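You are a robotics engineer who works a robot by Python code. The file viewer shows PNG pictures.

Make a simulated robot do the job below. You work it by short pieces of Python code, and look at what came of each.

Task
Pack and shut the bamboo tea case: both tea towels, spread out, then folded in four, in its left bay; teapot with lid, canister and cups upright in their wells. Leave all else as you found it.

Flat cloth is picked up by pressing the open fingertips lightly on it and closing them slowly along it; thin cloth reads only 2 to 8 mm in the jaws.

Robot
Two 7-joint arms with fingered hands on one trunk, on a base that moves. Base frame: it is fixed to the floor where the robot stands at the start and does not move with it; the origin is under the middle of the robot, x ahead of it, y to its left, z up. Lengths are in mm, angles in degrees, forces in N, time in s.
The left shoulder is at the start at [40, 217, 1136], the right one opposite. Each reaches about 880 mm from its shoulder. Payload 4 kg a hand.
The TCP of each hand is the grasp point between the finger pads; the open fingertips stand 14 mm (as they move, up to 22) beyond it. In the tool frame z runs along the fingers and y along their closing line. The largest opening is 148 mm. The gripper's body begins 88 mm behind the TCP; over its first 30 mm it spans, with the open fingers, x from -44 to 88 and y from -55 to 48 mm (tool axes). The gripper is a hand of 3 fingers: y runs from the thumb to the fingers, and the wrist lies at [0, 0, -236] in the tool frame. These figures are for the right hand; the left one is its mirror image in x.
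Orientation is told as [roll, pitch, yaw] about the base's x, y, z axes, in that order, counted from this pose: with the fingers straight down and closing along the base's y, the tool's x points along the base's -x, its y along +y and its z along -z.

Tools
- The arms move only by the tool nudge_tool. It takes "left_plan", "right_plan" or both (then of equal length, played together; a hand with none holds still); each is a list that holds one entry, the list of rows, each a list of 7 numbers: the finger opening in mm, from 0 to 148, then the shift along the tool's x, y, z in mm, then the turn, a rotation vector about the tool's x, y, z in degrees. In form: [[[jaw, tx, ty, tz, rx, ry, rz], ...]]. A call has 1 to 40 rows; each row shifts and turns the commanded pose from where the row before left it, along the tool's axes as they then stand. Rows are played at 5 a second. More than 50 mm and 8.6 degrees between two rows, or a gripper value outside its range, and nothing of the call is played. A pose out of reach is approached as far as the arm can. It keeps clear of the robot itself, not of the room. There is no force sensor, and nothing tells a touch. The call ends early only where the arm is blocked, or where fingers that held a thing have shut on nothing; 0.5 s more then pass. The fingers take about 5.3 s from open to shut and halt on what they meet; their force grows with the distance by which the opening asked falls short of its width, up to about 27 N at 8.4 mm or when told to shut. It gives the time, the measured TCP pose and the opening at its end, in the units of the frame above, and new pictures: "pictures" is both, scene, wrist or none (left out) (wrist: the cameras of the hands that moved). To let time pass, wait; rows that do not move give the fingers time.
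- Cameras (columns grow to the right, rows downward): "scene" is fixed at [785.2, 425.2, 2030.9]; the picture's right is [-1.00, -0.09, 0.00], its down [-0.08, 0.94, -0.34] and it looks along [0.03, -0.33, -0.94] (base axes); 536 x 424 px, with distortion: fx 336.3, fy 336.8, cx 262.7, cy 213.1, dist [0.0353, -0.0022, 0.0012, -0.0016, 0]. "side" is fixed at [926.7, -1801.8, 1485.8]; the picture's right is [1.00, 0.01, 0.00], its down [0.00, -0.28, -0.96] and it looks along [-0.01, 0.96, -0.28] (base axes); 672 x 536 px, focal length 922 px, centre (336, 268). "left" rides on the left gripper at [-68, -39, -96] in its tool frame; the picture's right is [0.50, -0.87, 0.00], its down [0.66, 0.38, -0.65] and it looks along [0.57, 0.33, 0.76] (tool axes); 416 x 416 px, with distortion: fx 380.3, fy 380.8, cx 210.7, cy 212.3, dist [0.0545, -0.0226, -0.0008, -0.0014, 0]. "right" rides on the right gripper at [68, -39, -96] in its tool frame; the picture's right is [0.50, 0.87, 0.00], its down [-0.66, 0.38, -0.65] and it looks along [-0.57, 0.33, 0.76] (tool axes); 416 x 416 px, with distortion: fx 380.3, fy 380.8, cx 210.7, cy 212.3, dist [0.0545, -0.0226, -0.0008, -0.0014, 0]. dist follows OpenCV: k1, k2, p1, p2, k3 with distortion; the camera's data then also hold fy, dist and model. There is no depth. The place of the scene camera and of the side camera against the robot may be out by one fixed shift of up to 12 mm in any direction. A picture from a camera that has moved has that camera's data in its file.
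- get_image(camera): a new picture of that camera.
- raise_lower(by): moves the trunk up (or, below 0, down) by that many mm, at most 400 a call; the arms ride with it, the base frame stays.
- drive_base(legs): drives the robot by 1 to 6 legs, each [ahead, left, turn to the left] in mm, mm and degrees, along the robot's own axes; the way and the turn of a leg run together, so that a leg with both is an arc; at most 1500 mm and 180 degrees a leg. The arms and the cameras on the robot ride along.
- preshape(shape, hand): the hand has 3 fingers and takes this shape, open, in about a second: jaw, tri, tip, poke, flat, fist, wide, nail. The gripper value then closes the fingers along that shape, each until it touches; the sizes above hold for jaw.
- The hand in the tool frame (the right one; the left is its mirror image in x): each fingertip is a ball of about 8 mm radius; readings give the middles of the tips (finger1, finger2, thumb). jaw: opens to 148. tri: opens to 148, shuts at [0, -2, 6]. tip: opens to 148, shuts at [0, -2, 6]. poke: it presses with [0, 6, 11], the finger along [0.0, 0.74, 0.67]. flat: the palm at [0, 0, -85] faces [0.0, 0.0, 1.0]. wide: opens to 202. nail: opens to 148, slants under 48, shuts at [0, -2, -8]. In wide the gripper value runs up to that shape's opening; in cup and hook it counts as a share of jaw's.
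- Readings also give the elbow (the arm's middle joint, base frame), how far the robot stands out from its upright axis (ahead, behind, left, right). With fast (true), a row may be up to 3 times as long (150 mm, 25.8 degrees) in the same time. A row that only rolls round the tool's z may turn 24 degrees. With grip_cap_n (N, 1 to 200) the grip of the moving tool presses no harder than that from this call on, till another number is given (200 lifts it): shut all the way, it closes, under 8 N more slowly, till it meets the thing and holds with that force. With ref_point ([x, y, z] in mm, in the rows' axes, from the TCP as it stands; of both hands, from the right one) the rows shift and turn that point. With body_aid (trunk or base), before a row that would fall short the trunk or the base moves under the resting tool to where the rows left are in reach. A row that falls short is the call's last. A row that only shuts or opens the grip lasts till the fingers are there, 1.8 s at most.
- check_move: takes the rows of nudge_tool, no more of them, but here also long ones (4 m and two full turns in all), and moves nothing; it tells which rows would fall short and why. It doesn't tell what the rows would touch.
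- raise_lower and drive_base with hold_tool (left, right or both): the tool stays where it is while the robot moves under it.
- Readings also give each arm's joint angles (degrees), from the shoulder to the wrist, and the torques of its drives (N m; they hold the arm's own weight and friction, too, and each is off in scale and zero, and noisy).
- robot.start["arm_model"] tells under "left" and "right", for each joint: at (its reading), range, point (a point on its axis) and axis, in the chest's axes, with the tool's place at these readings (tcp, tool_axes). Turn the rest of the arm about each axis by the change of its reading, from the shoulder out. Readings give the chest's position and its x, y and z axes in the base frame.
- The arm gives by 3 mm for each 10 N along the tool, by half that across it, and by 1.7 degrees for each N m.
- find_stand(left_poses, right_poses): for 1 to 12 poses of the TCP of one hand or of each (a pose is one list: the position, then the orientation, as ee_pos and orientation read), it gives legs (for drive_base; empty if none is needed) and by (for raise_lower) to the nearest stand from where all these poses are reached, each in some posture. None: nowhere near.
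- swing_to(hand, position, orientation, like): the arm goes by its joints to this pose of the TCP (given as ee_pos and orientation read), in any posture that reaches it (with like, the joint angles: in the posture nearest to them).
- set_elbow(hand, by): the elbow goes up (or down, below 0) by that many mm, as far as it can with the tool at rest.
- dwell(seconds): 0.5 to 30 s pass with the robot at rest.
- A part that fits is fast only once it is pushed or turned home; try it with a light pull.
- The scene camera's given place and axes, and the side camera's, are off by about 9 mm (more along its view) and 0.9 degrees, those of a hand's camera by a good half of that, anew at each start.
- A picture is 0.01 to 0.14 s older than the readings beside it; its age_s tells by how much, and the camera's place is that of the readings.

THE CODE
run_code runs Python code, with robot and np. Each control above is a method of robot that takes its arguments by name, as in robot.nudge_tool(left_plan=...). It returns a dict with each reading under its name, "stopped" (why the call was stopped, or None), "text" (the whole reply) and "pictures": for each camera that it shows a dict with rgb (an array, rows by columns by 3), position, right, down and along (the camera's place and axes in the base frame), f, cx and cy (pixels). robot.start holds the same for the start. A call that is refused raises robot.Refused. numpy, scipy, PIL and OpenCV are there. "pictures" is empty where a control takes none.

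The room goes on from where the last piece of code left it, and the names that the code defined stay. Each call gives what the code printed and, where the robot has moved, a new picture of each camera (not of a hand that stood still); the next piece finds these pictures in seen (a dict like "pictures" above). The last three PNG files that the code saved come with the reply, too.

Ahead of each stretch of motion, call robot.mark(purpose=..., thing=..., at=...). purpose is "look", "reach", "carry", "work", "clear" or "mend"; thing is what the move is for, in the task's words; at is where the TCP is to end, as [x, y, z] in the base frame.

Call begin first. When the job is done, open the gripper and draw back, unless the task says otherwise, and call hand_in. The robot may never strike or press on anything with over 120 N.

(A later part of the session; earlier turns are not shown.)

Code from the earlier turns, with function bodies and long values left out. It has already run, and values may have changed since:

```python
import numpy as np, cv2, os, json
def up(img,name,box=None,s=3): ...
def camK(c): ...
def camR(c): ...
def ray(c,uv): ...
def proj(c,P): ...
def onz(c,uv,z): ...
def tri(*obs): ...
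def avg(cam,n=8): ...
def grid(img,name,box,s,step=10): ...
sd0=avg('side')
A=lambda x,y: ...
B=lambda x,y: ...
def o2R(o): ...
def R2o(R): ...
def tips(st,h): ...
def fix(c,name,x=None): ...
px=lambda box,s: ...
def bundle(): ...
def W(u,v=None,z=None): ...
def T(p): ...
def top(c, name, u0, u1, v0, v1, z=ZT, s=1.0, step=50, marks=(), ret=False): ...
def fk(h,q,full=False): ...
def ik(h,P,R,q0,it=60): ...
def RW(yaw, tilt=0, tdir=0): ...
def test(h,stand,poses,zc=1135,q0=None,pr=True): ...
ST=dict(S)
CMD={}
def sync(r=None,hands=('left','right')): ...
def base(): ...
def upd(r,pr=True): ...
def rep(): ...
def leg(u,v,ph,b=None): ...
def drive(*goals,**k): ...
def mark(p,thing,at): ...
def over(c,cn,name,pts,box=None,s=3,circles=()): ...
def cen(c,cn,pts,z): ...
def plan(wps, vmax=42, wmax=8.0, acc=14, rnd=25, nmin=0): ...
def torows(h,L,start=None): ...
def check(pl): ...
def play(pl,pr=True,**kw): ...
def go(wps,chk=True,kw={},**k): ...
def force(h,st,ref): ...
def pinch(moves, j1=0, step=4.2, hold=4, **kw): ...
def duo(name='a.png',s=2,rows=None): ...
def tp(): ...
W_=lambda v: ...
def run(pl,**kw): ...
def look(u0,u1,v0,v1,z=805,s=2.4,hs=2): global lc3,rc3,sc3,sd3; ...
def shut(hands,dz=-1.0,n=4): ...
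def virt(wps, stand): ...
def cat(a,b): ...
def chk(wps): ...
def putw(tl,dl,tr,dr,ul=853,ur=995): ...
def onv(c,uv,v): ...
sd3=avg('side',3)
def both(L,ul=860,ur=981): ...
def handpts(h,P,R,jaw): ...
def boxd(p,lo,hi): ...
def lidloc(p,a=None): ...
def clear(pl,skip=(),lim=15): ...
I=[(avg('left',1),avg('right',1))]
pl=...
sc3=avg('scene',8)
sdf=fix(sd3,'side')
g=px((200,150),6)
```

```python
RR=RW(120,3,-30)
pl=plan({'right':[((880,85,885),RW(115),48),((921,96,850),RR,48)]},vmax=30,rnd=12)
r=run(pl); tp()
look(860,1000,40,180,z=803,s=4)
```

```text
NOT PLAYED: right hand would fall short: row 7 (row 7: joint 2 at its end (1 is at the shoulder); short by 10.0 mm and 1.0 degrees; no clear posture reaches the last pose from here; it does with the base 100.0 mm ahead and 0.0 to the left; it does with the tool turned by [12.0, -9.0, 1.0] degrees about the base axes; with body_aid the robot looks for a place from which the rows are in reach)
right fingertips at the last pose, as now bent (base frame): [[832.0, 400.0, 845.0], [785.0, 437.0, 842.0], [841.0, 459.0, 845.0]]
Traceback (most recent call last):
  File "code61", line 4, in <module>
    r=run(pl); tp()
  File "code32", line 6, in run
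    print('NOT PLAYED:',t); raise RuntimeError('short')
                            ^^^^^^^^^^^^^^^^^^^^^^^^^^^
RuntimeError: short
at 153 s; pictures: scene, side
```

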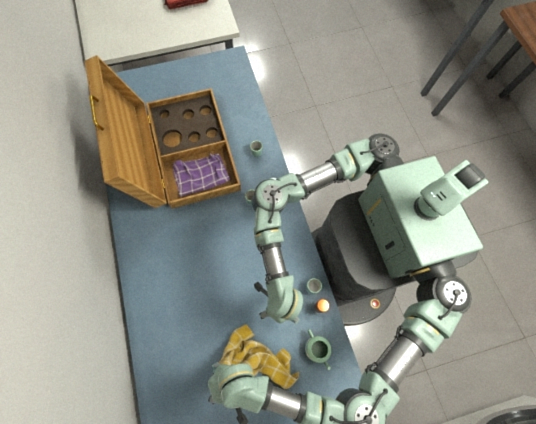

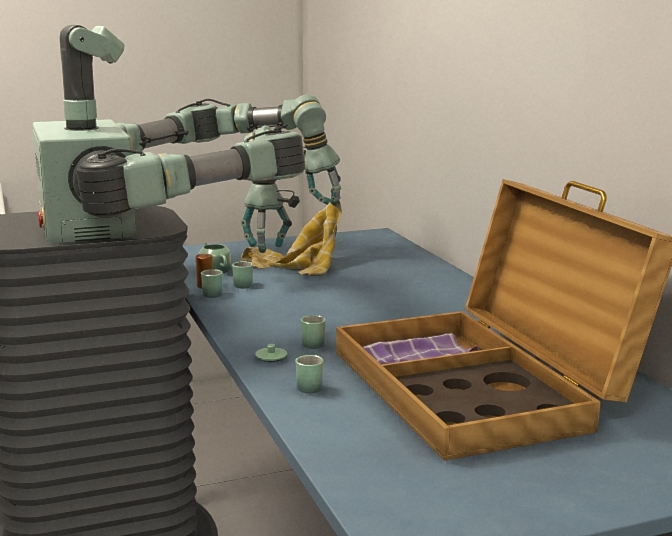

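```python
mark('reach','yellow tea towel',(921,96,814))
r=drive((349,45,0),hold_tool='left')
pl=plan({'right':[((880,115,890),RW(115),48),((921,96,850),RR,48)]},vmax=30,rnd=12)
print(clear(pl))
r=run(pl); tp()
look(860,1000,40,180,z=803,s=4)
```

```text
t 155.7 stopped None base [348.9  44.1  -0.4] chest z 1135.1
left [1022.8  202.6  964.8] [-12.6  10.3 129. ] w 12.2 err [0. 0. 0.] q [95.1, 23.3, -88.1, 68.4, -130.2, 101.0, 54.5]
right [795.1 164.8 904.7] [ 0.2 -0.2 95.2] w 53.5 err [0. 0. 0.] q [95.5, -4.8, -95.8, 83.5, -115.4, 101.5, 50.8]
{}
t 158.1 stopped None base [349.   44.1  -0.4] chest z 1135.1
left [1023.1  203.4  964.2] [-12.6  10.4 129. ] w 12.2 err [ 0.3  0.8 -0.6] q [95.0, 23.4, -88.1, 68.5, -130.2, 100.9, 54.6]
right [921.4  96.3 850. ] [ -1.4   2.8 119.7] w 47.6 err [0.4 0.3 0. ] q [92.1, -2.8, -104.7, 60.9, -112.3, 93.6, 5.1]
   left 12.2 [[-8.3, 3.8, 3.9], [8.4, 4.8, 3.4], [0.0, -10.4, 5.0]] z 964.2 [-5.3  2.7 -0.8]
   right 47.6 [[26.8, 16.4, 6.0], [-27.6, 16.1, 5.2], [-0.1, -31.7, 5.9]] z 850.0 [-1.8  0.6  1.4]
at 158 s; pictures: scene, right, side, a.png, b.png, c.png
```

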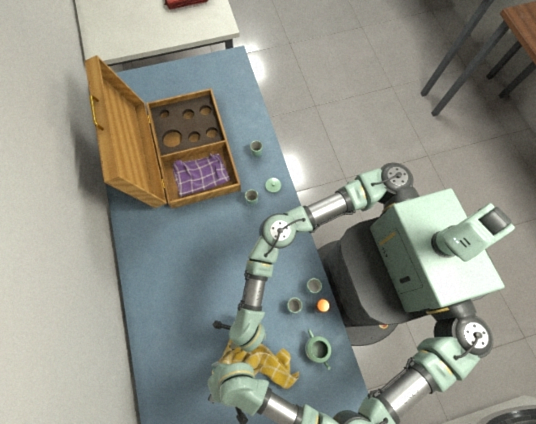

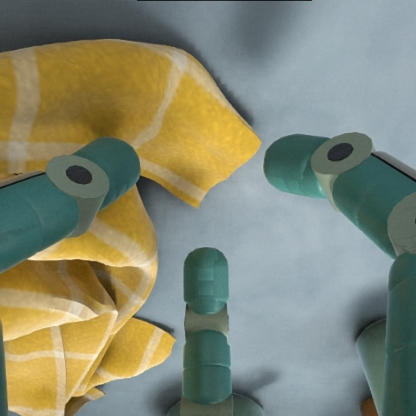

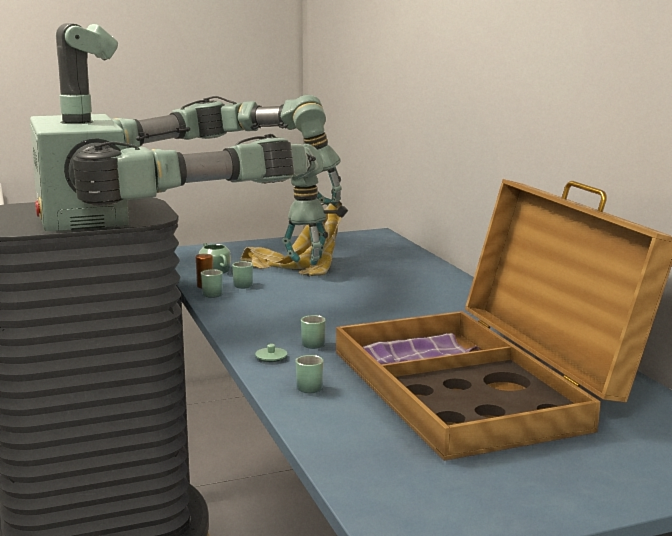

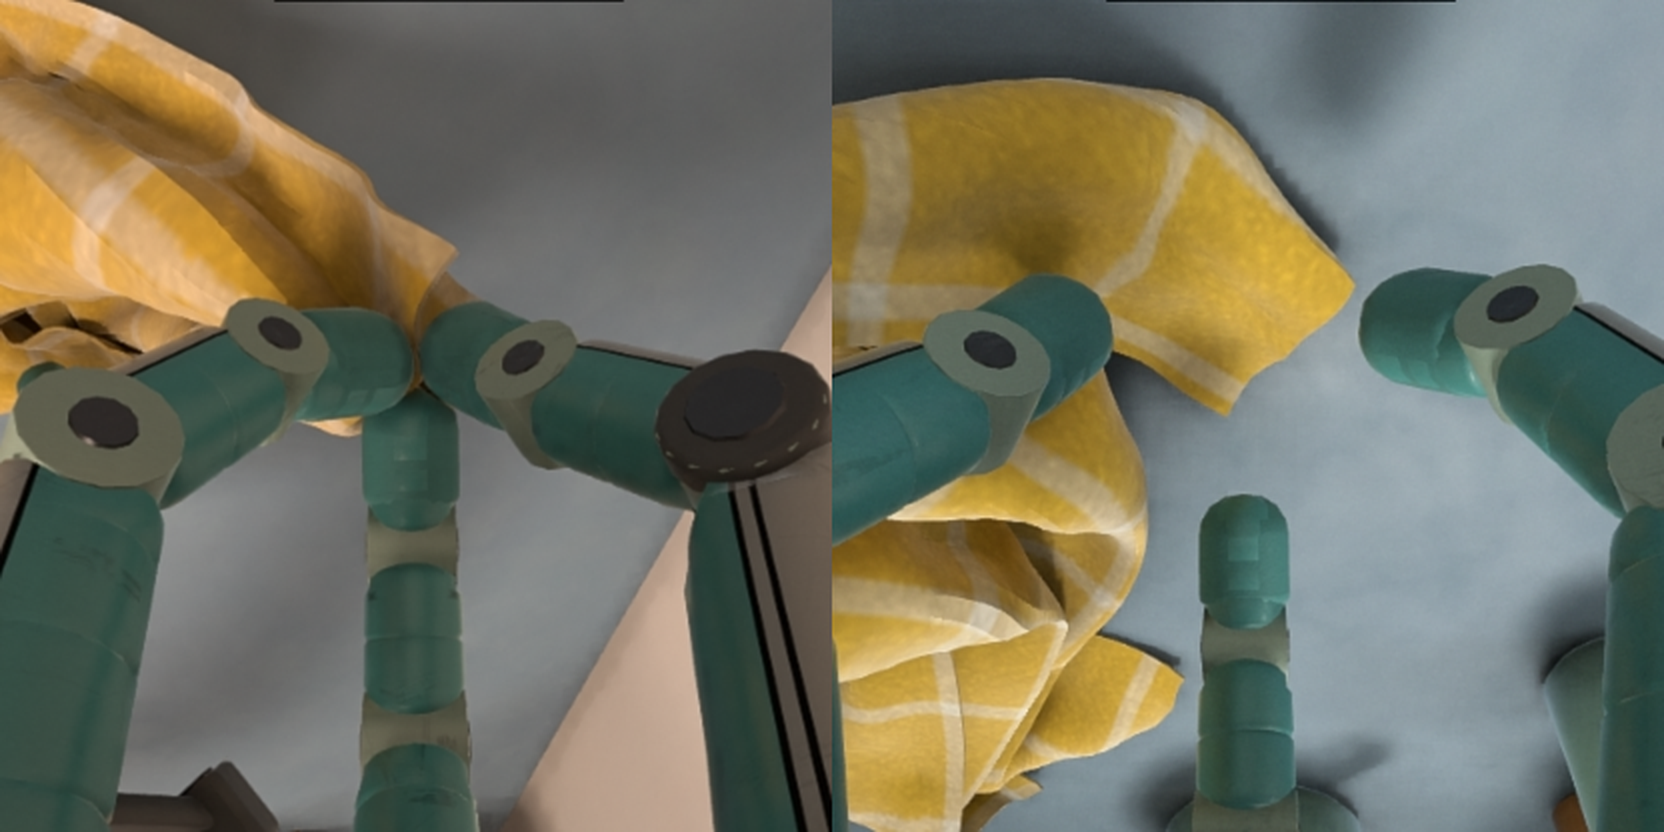

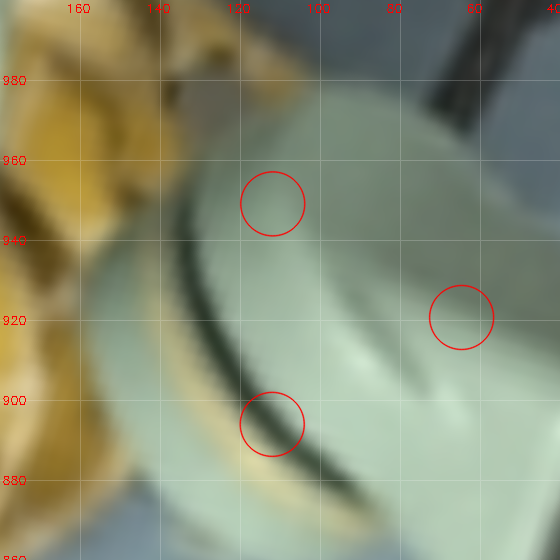

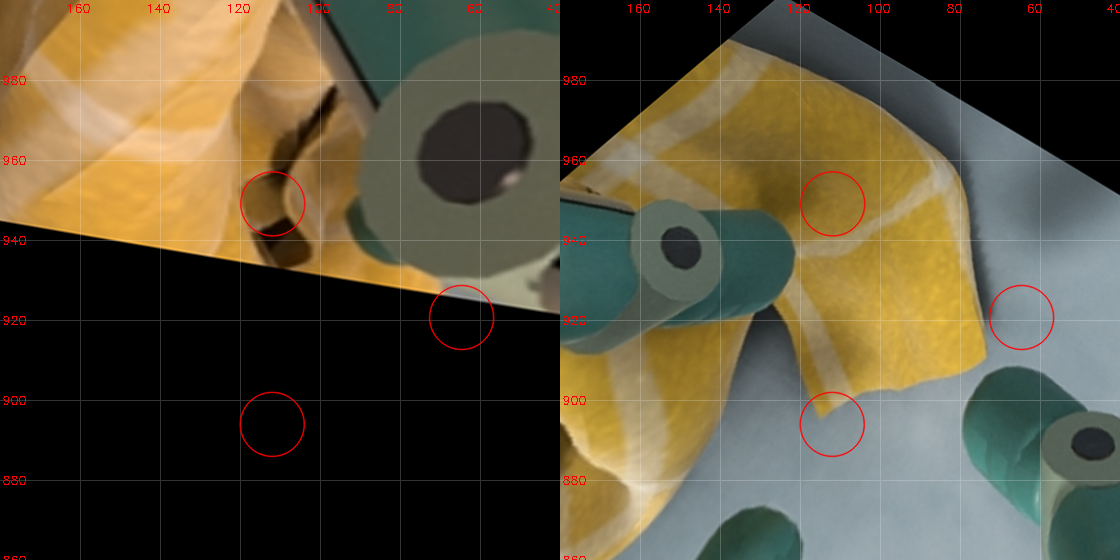

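```python
RR=RW(120,3.5,-20)
r=run(plan({'right':[((927.5,95.5,832),RR,48),((927.5,95.5,813),RR,48)]},vmax=14,acc=5,rnd=4),pr=False); tp(); print(T(tips(ST,'right')).round(1))
a=avg('right',1)
r=pinch({'right':(0,0,-1.8)},j1=22,step=3.2,hold=0,pr=False); tp(); print(T(tips(ST,'right')).round(1))
duo('a.png',2,[(a,avg('right',1))])
```

```text
left 12.2 [[-8.3, 3.8, 3.9], [8.4, 4.8, 3.4], [0.0, -10.4, 5.0]] z 964.9 [-5.5  2.4 -0.8]
   right 48.3 [[26.8, 16.4, 6.0], [-27.5, 15.6, 5.2], [-0.1, -31.7, 5.9]] z 817.8 [-3.3  0.1 11.4]
[[927.3  64.1 812.4]
 [901.  111.6 810.6]
 [955.6 111.4 813.3]]
   left 12.2 [[-8.3, 3.8, 3.9], [7.8, 4.6, 3.8], [0.0, -10.4, 5.0]] z 964.7 [-5.3  1.4 -2.5]
   right 25.9 [[10.7, 7.0, 3.4], [-13.6, 7.8, 3.4], [0.2, -16.3, 4.0]] z 816.2 [-0.   1.  10.6]
[[929.4  83.1 813. ]
 [916.6 103.7 811.7]
 [944.4 103.8 813. ]]
at 162 s; pictures: scene, right, side, a.png
```

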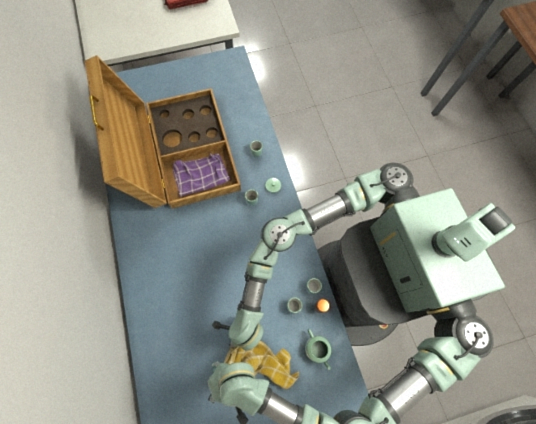

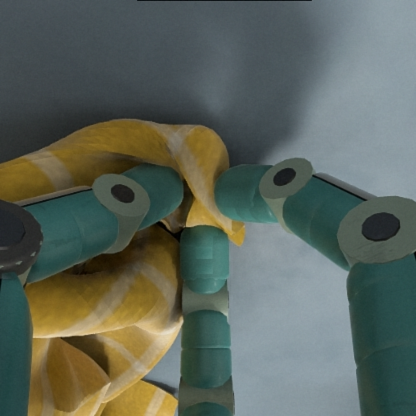

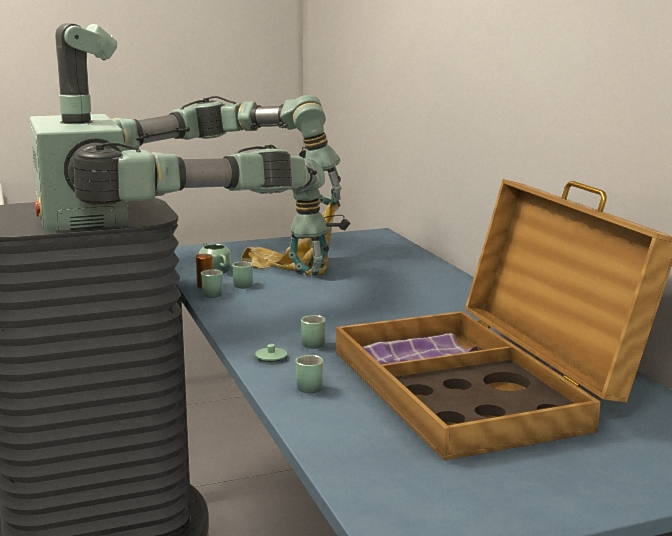

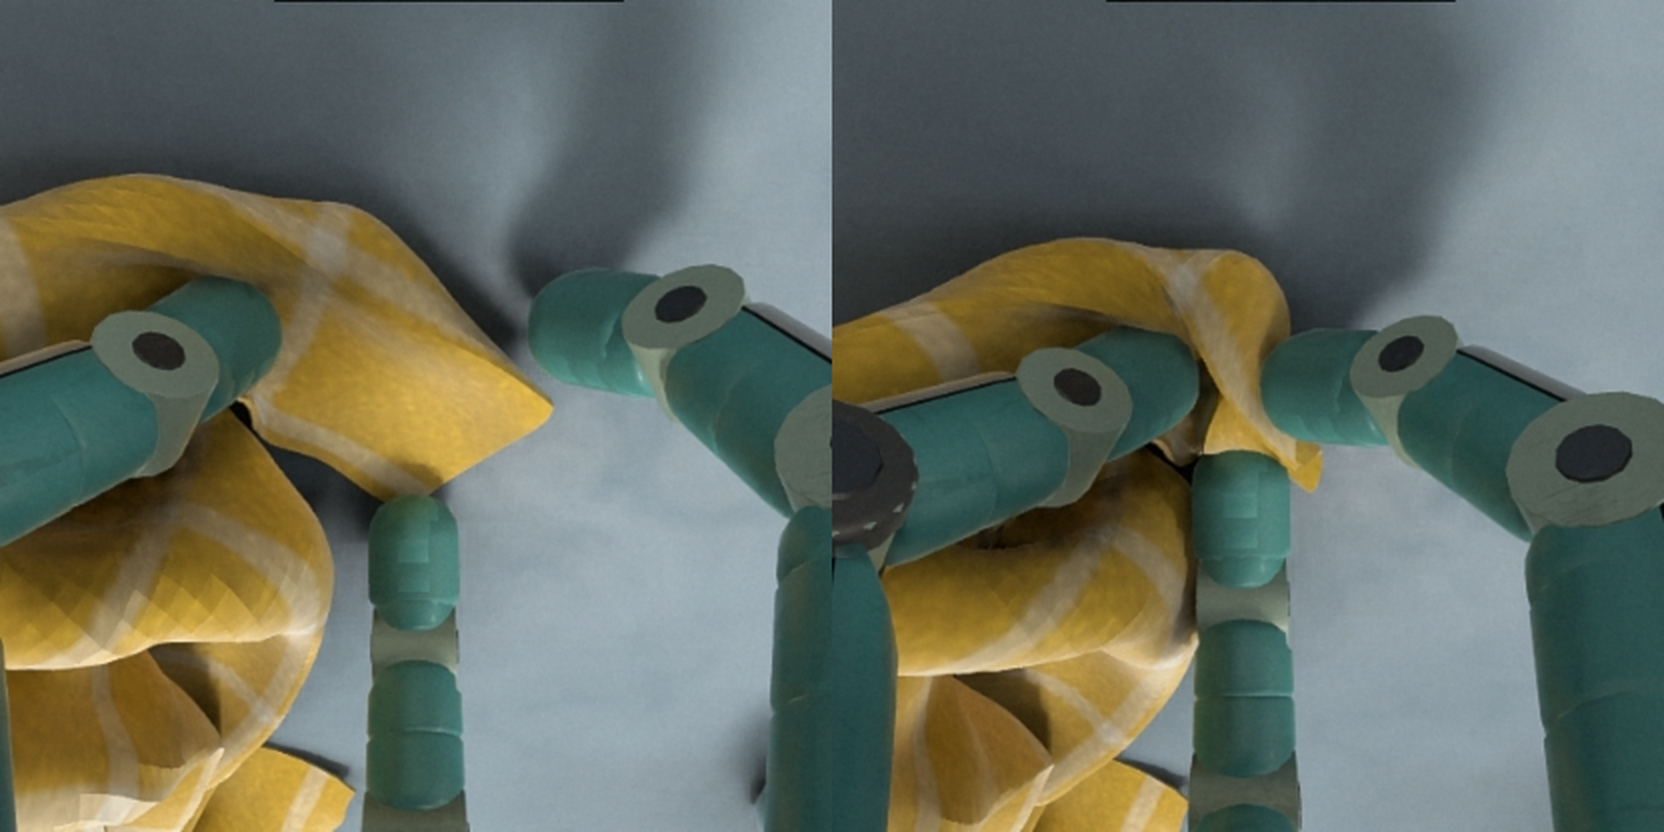

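```python
r=shut(['right'],dz=1.0,n=4); tp()
mark('work','yellow tea towel',(900,-68,1220))
pl=plan({'left':[((1020,203,968),RW(130,16,0)),((985,195,1010),RW(130,16,0))],'right':[((929,94,840),RR),((945,10,975),RW(125,10,10))]},acc=4,vmax=18,rnd=12)
r=run(pl); tp(); duo('a.png',1.6); up(avg('side',2)['rgb'],'b.png',(200,130,420,310),5)
```

```text
left 9.8 [[-8.3, 3.8, 3.9], [8.2, 5.5, 4.6], [-0.2, -10.1, 4.5]] z 964.7 [-4.5  0.9 -3.2]
   right 21.7 [[10.3, 6.7, 2.2], [-10.3, 5.7, 1.0], [0.1, -13.8, 2.5]] z 816.3 [0.  0.5 9.8]
t 168.1 stopped None base [349.   44.1  -0.4] chest z 1135.1
left [ 984.8  196.2 1009.2] [-12.6  10.4 129. ] w 9.8 err [-0.2  1.2 -0.8] q [100.1, 26.6, -88.1, 79.0, -129.5, 106.8, 58.8]
right [945.3  10.1 975.3] [ -9.1   4.4 124.5] w 15.7 err [0.3 0.1 0.3] q [105.3, 13.0, -102.2, 76.7, -110.3, 94.6, -0.9]
   left 9.8 [[-8.3, 3.8, 3.9], [7.3, 5.2, 3.7], [0.5, -10.4, 5.5]] z 1009.2 [-5.2  2.1 -0.1]
   right 15.7 [[8.4, 4.4, 3.0], [-10.1, 5.1, 2.7], [-0.3, -12.1, 4.0]] z 975.3 [-4.1 -0.6  0.4]
at 168 s; pictures: scene, right, left, side, a.png, b.png
```

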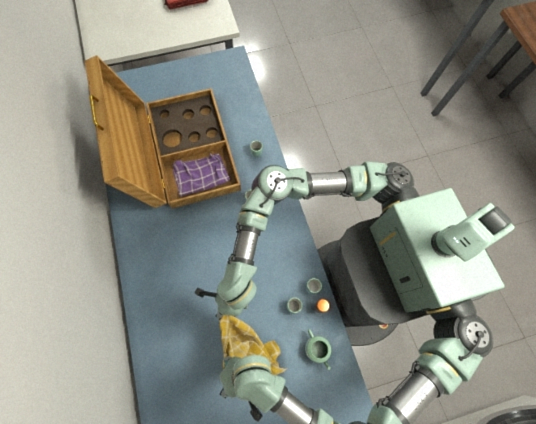

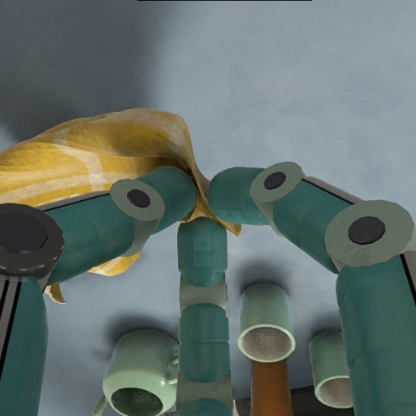

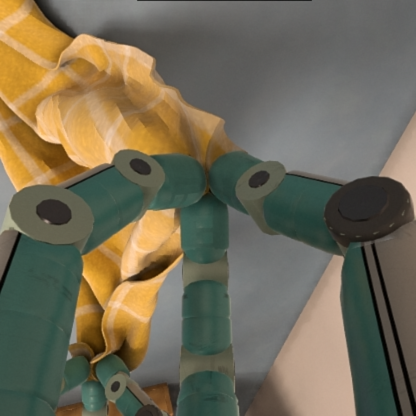

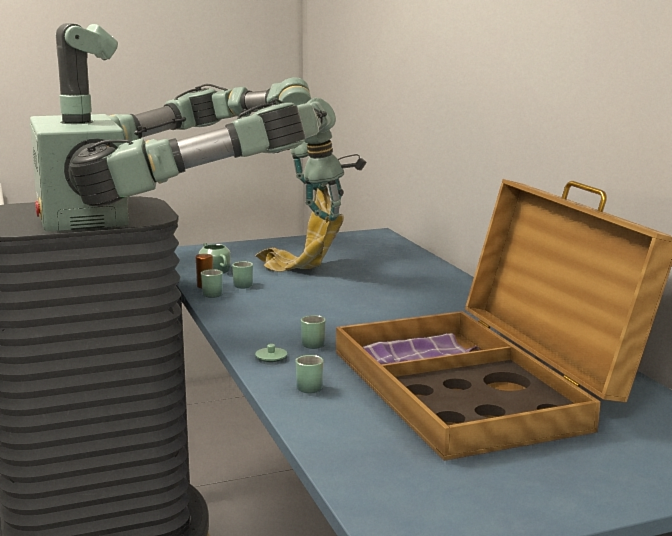

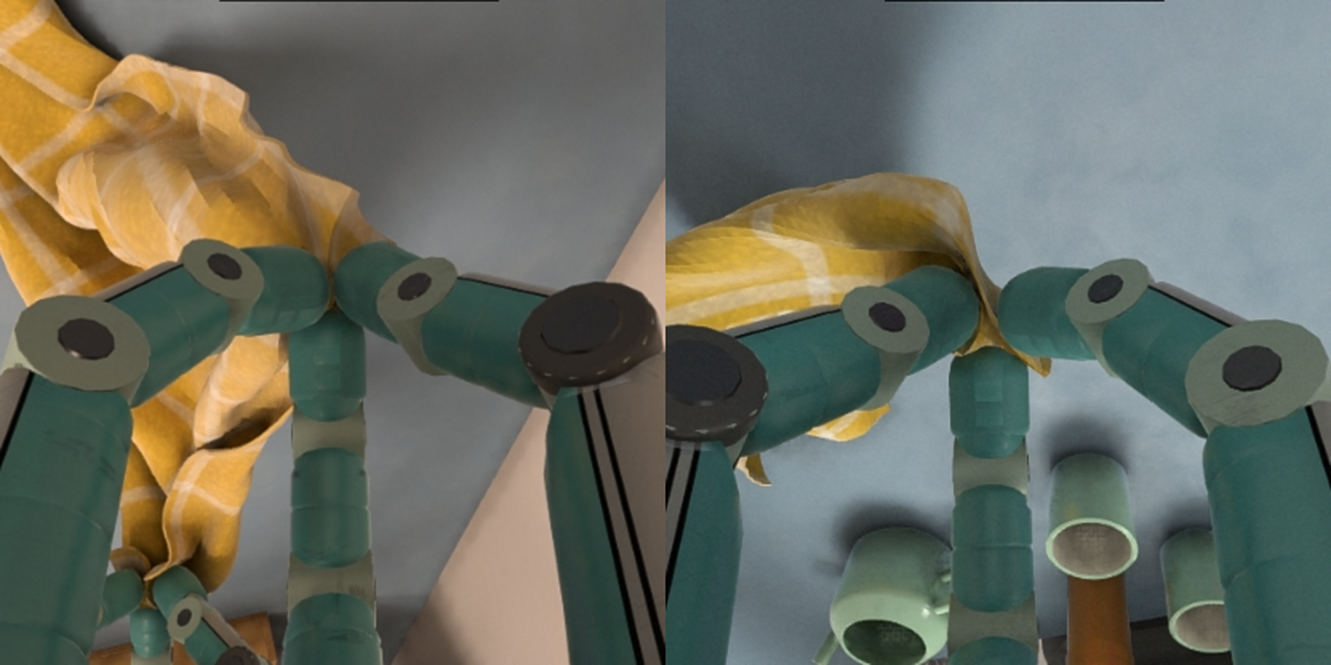

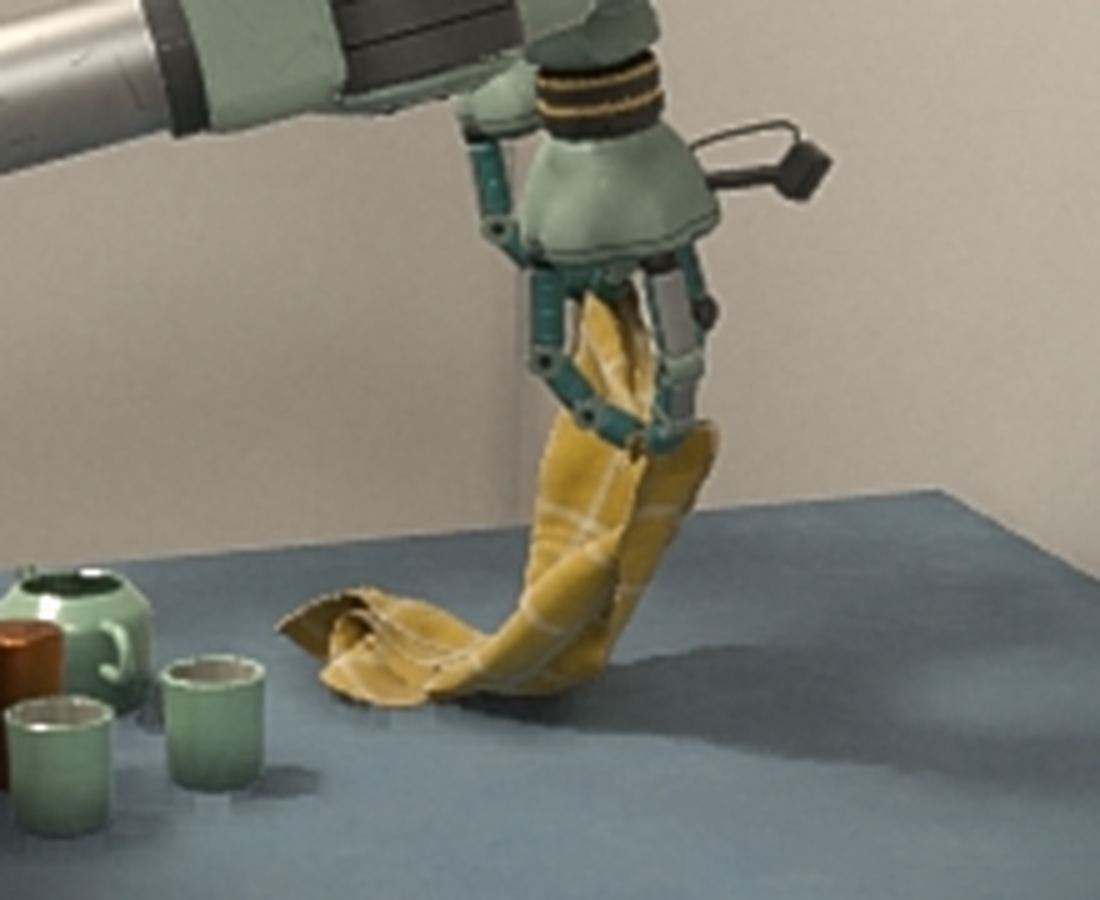

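```python
pl=plan({'left':[((940,180,1110),RW(130,20,0)),((900,160,1235),RW(130,28,0))],'right':[((935,-35,1105),RW(135,18,0)),((900,-70,1235),RW(140,28,0))]},acc=4,vmax=22,rnd=25)
r=run(pl); tp(); duo('a.png',1.6); up(avg('side',2)['rgb'],'b.png',(200,60,420,310),4); up(avg('scene',3)['rgb'],'c.png',(170,240,370,424),5)
```

```text
t 172.3 stopped None base [349.   44.1  -0.4] chest z 1135.6
left [ 899.3  160.5 1235. ] [-22.2  17.4 126.5] w 9.4 err [-0.7  0.5  0. ] q [125.3, 25.4, -85.3, 87.2, -125.8, 121.6, 60.7]
right [ 898.6  -70.3 1235. ] [-18.7  21.  136.5] w 15.4 err [-1.4 -0.3  0. ] q [134.2, 24.7, -100.0, 86.9, -109.0, 106.3, -23.2]
   left 9.4 [[-6.5, 4.6, 4.1], [8.9, 5.4, 4.4], [-0.1, -9.9, 5.6]] z 1235.0 [-10.6   3.2   1.4]
   right 15.4 [[10.8, 5.2, 4.5], [-9.7, 3.8, 2.7], [-0.3, -12.1, 4.0]] z 1235.0 [-11.6  -0.2   4.2]
at 173 s; pictures: scene, right, left, side, a.png, b.png, c.png
```

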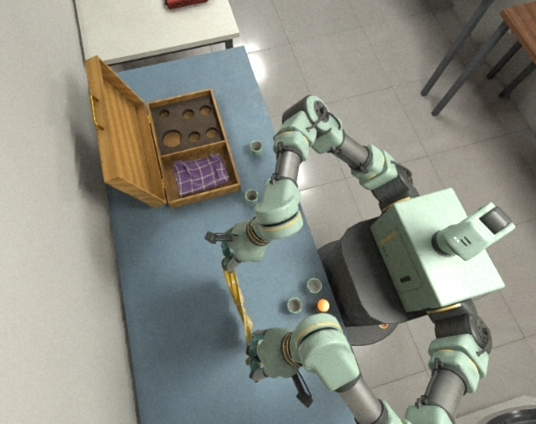

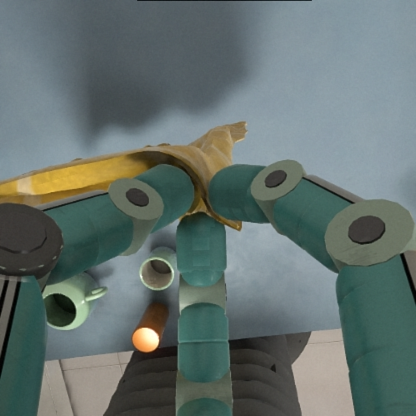

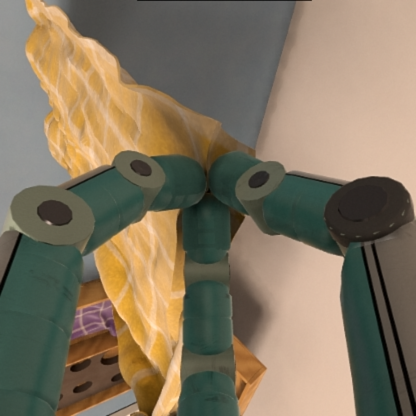

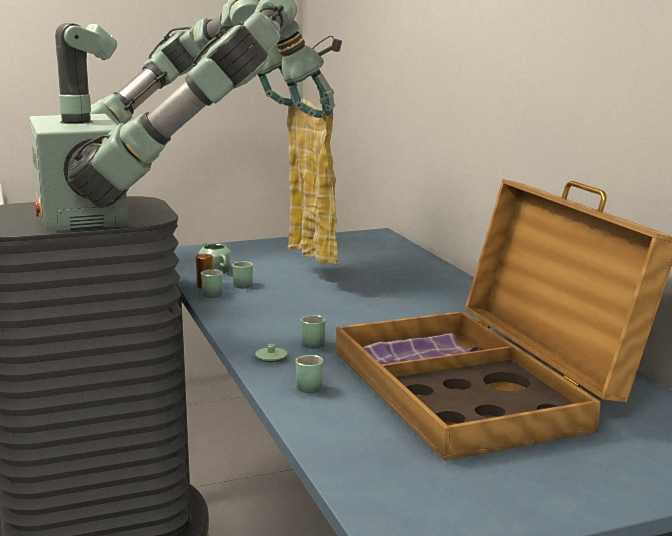

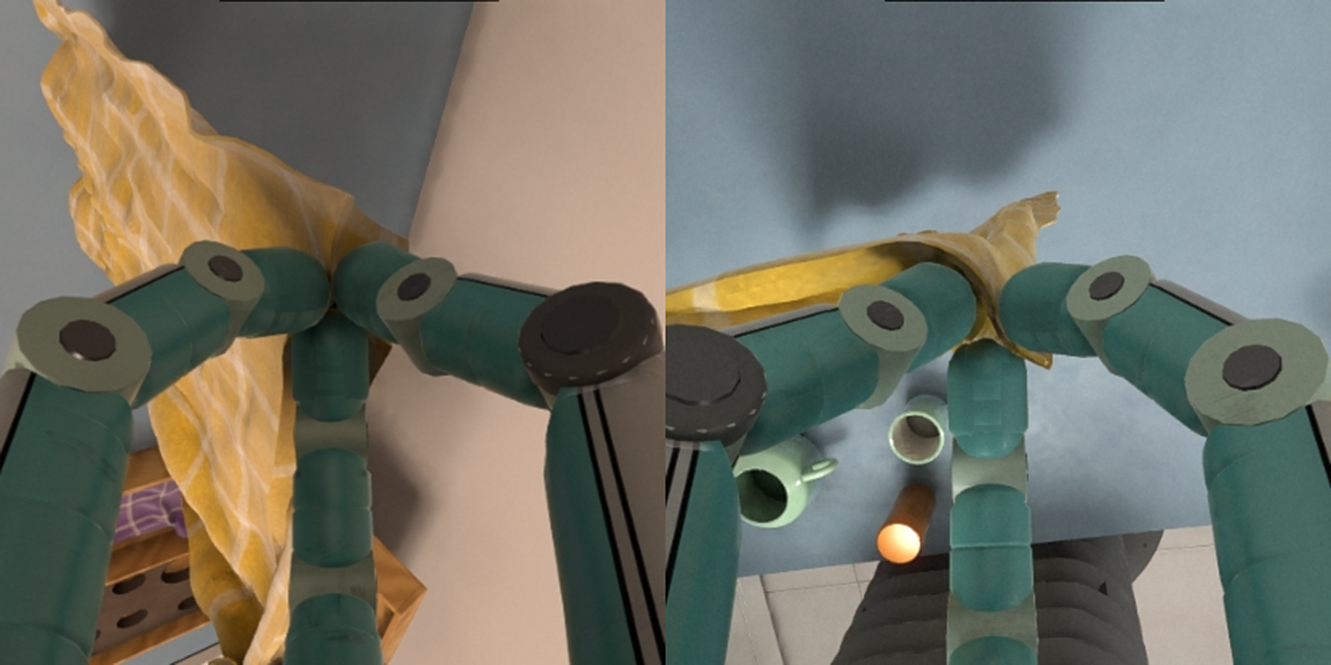

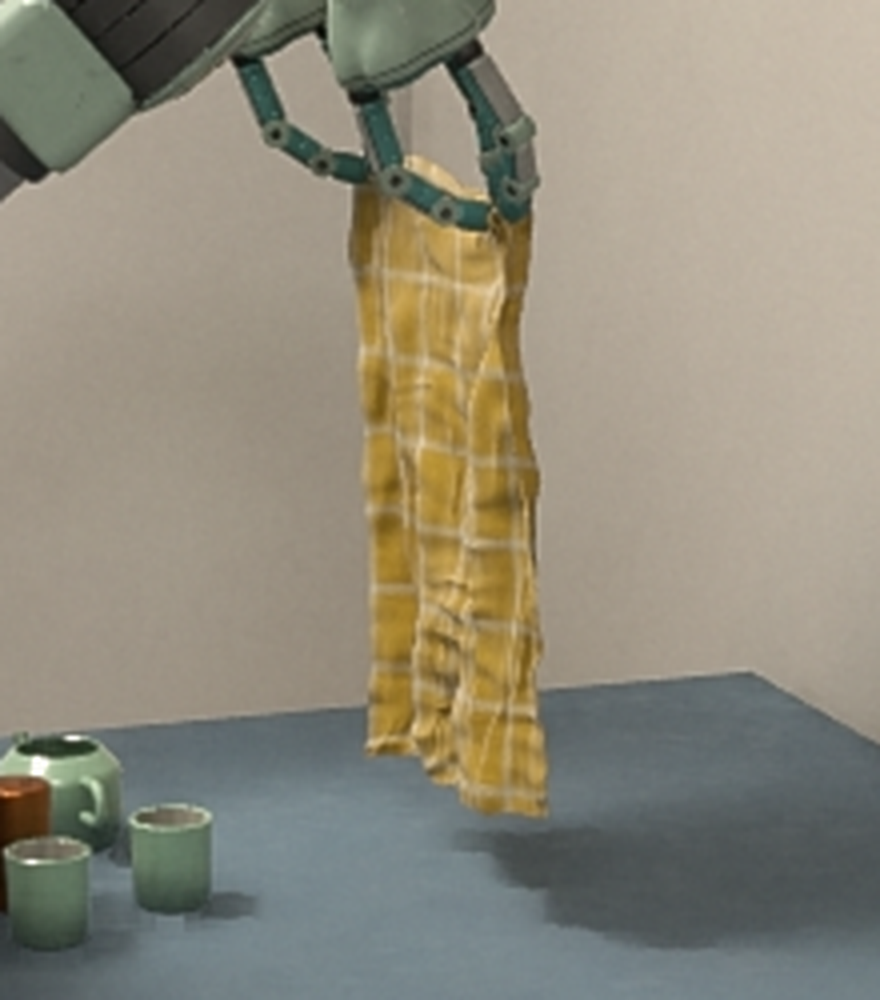

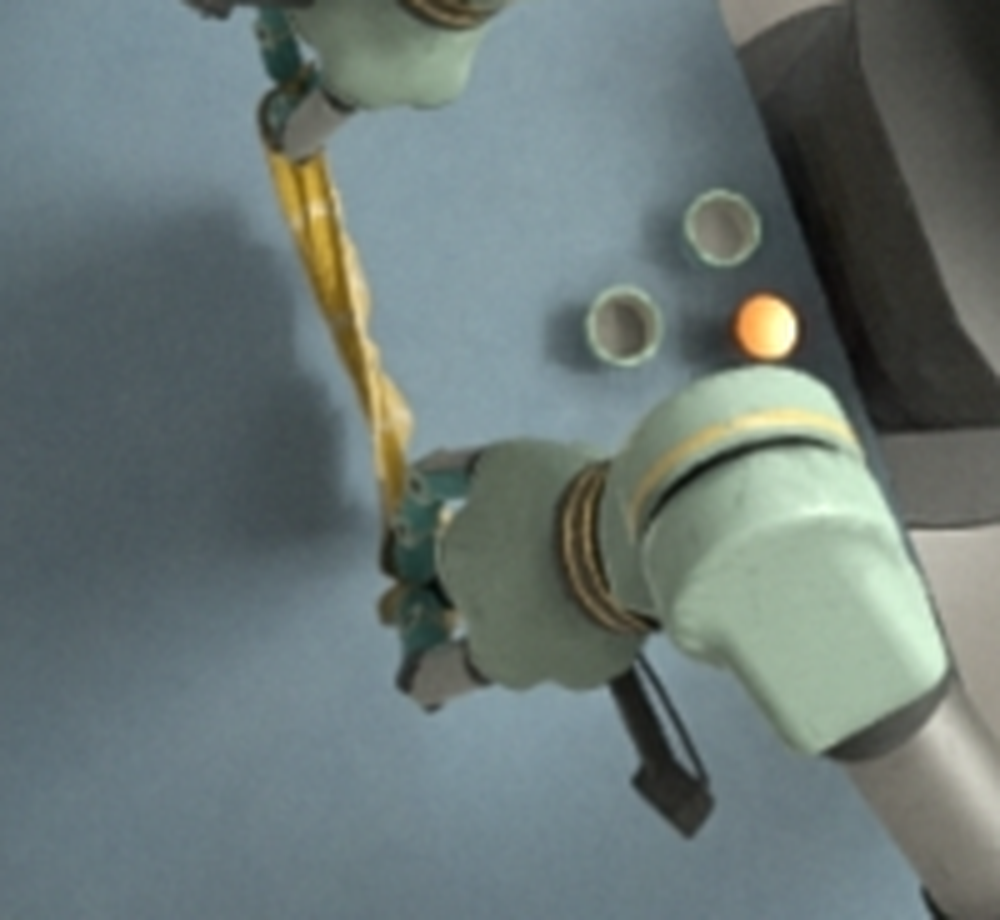

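```python
sdf=fix(sd0,'side'); g=px((200,60),4)
print(onv(sdf,g(548,815),-95).round(),onv(sdf,g(365,748),185).round())
mark('carry','yellow tea towel',(1040,-58,822))
r=drive((345,-195,0))
pl=plan({'left':[((780,-60,1235),RW(130,16,0)),((672,-58,1215),RW(130,4,0))],'right':[((780,-291,1235),RW(140,16,0)),((672,-290,1215),RW(140,4,0))]},acc=3,vmax=18,rnd=25)
r=run(pl); tp()
sc3=avg('scene',3); sd3=avg('side',3)
grid(sd3['rgb'],'a.png',(170,100,340,370),4,10); top(fix(sc3,'scene'),'b.png',560,800,-400,60,z=835,s=2.4,step=20);
```

```text
[922. -95. 880.] [902. 185. 850.]
t 175.5 stopped None base [ 3.483e+02 -1.901e+02  1.000e-01] chest z 1135.6
left [ 895.3  -76.6 1234.7] [-22.3  17.3 126.7] w 9.4 err [0. 0. 0.] q [125.2, 25.3, -85.3, 87.3, -125.9, 121.5, 60.8]
right [ 896.3 -307.  1234.7] [-18.8  21.  136.8] w 15.4 err [0. 0. 0.] q [134.2, 24.7, -100.0, 87.0, -109.0, 106.3, -23.2]
t 179.7 stopped None base [ 3.484e+02 -1.899e+02  2.000e-01] chest z 1135.6
left [ 672.1  -55.9 1214.7] [ -3.    2.7 130.2] w 9.4 err [ 0.1  2.1 -0.3] q [128.1, 33.2, -73.7, 111.0, -102.5, 139.7, 75.6]
right [ 672.1 -287.9 1214.9] [ -2.7   3.1 140. ] w 15.4 err [ 0.1  2.1 -0.1] q [138.7, 28.6, -88.2, 108.9, -86.8, 121.1, -7.2]
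   left 9.4 [[-6.5, 4.6, 4.1], [8.9, 5.4, 4.4], [-0.1, -9.9, 5.6]] z 1214.7 [-8.3 10.8 10.1]
   right 15.4 [[10.8, 5.2, 4.5], [-9.7, 3.8, 2.7], [-0.3, -12.1, 4.0]] z 1214.9 [-12.4  -4.1  12.8]
at 180 s; pictures: scene, right, left, side, a.png, b.png
```

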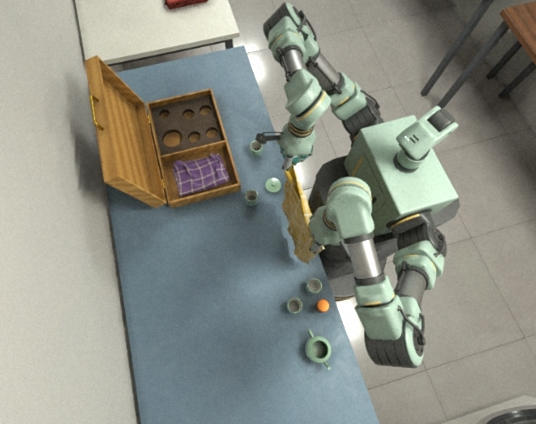

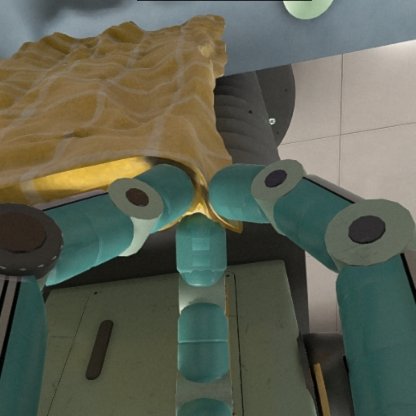

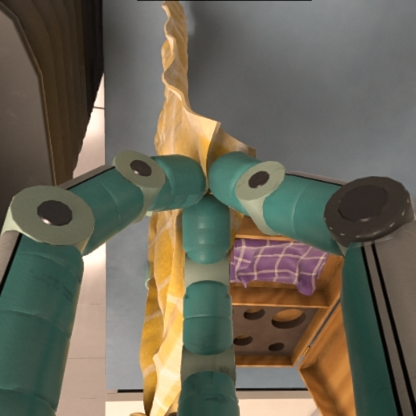

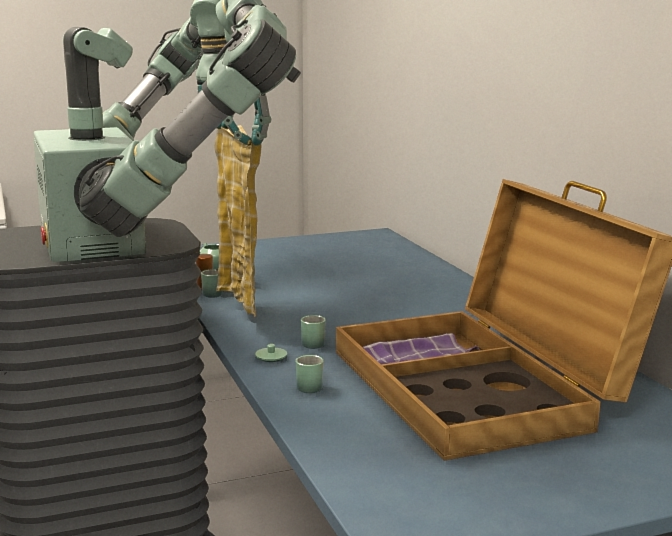

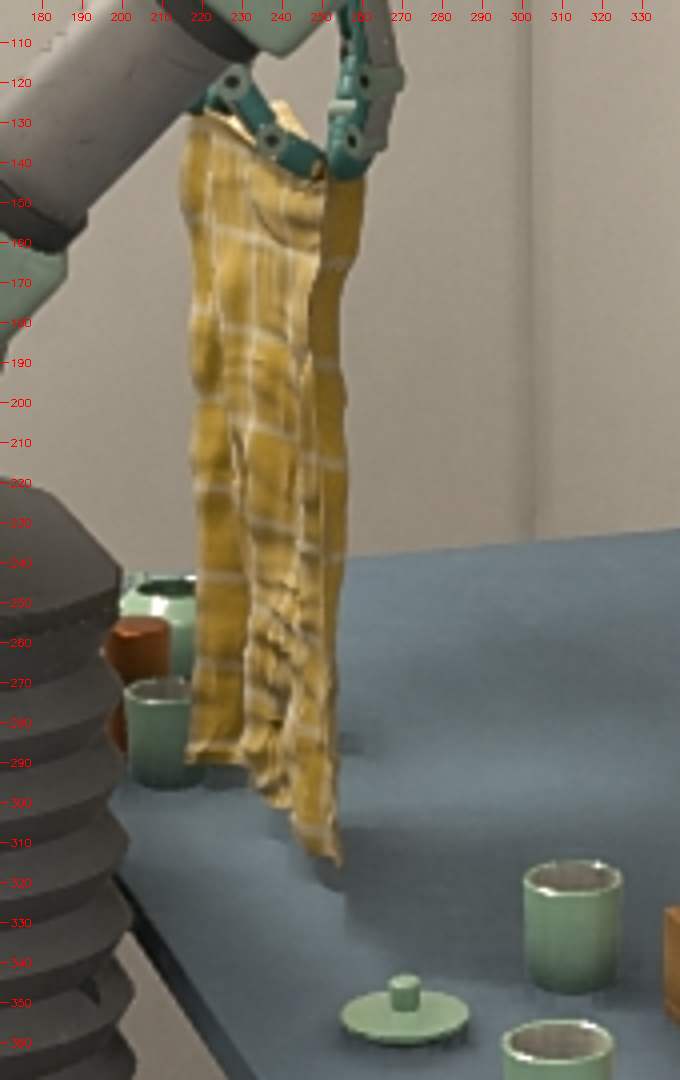

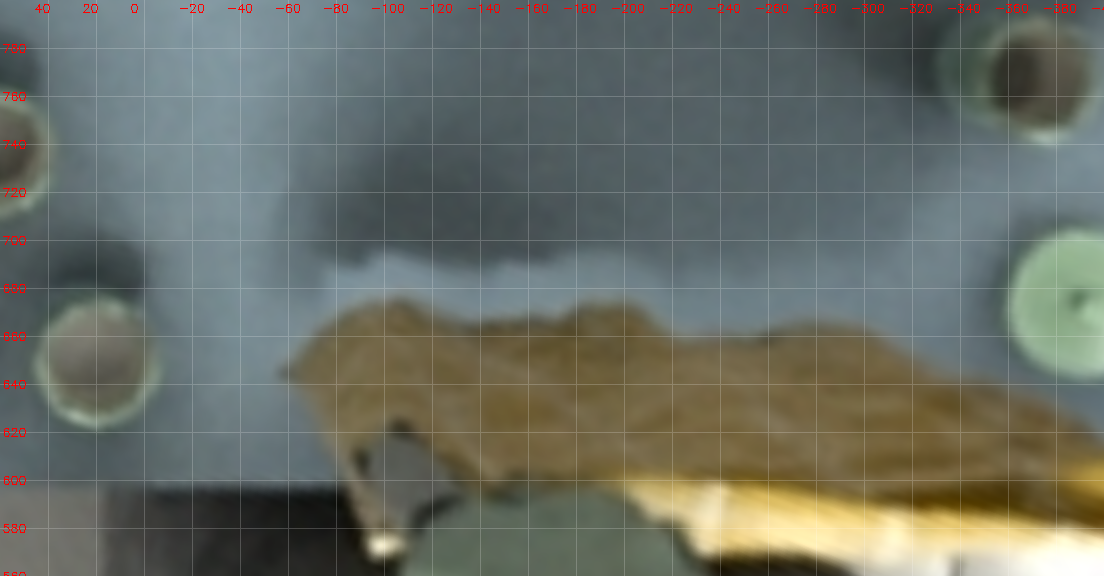

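```python
lc3=avg('left',3); rc3=avg('right',3)
up(np.hstack([lc3['rgb'],rc3['rgb']]),'a.png',None,2.2)
up(avg('scene',6)['rgb'],'b.png',(260,140,350,280),8)
```

```text
at 181 s; pictures: a.png, b.png
```

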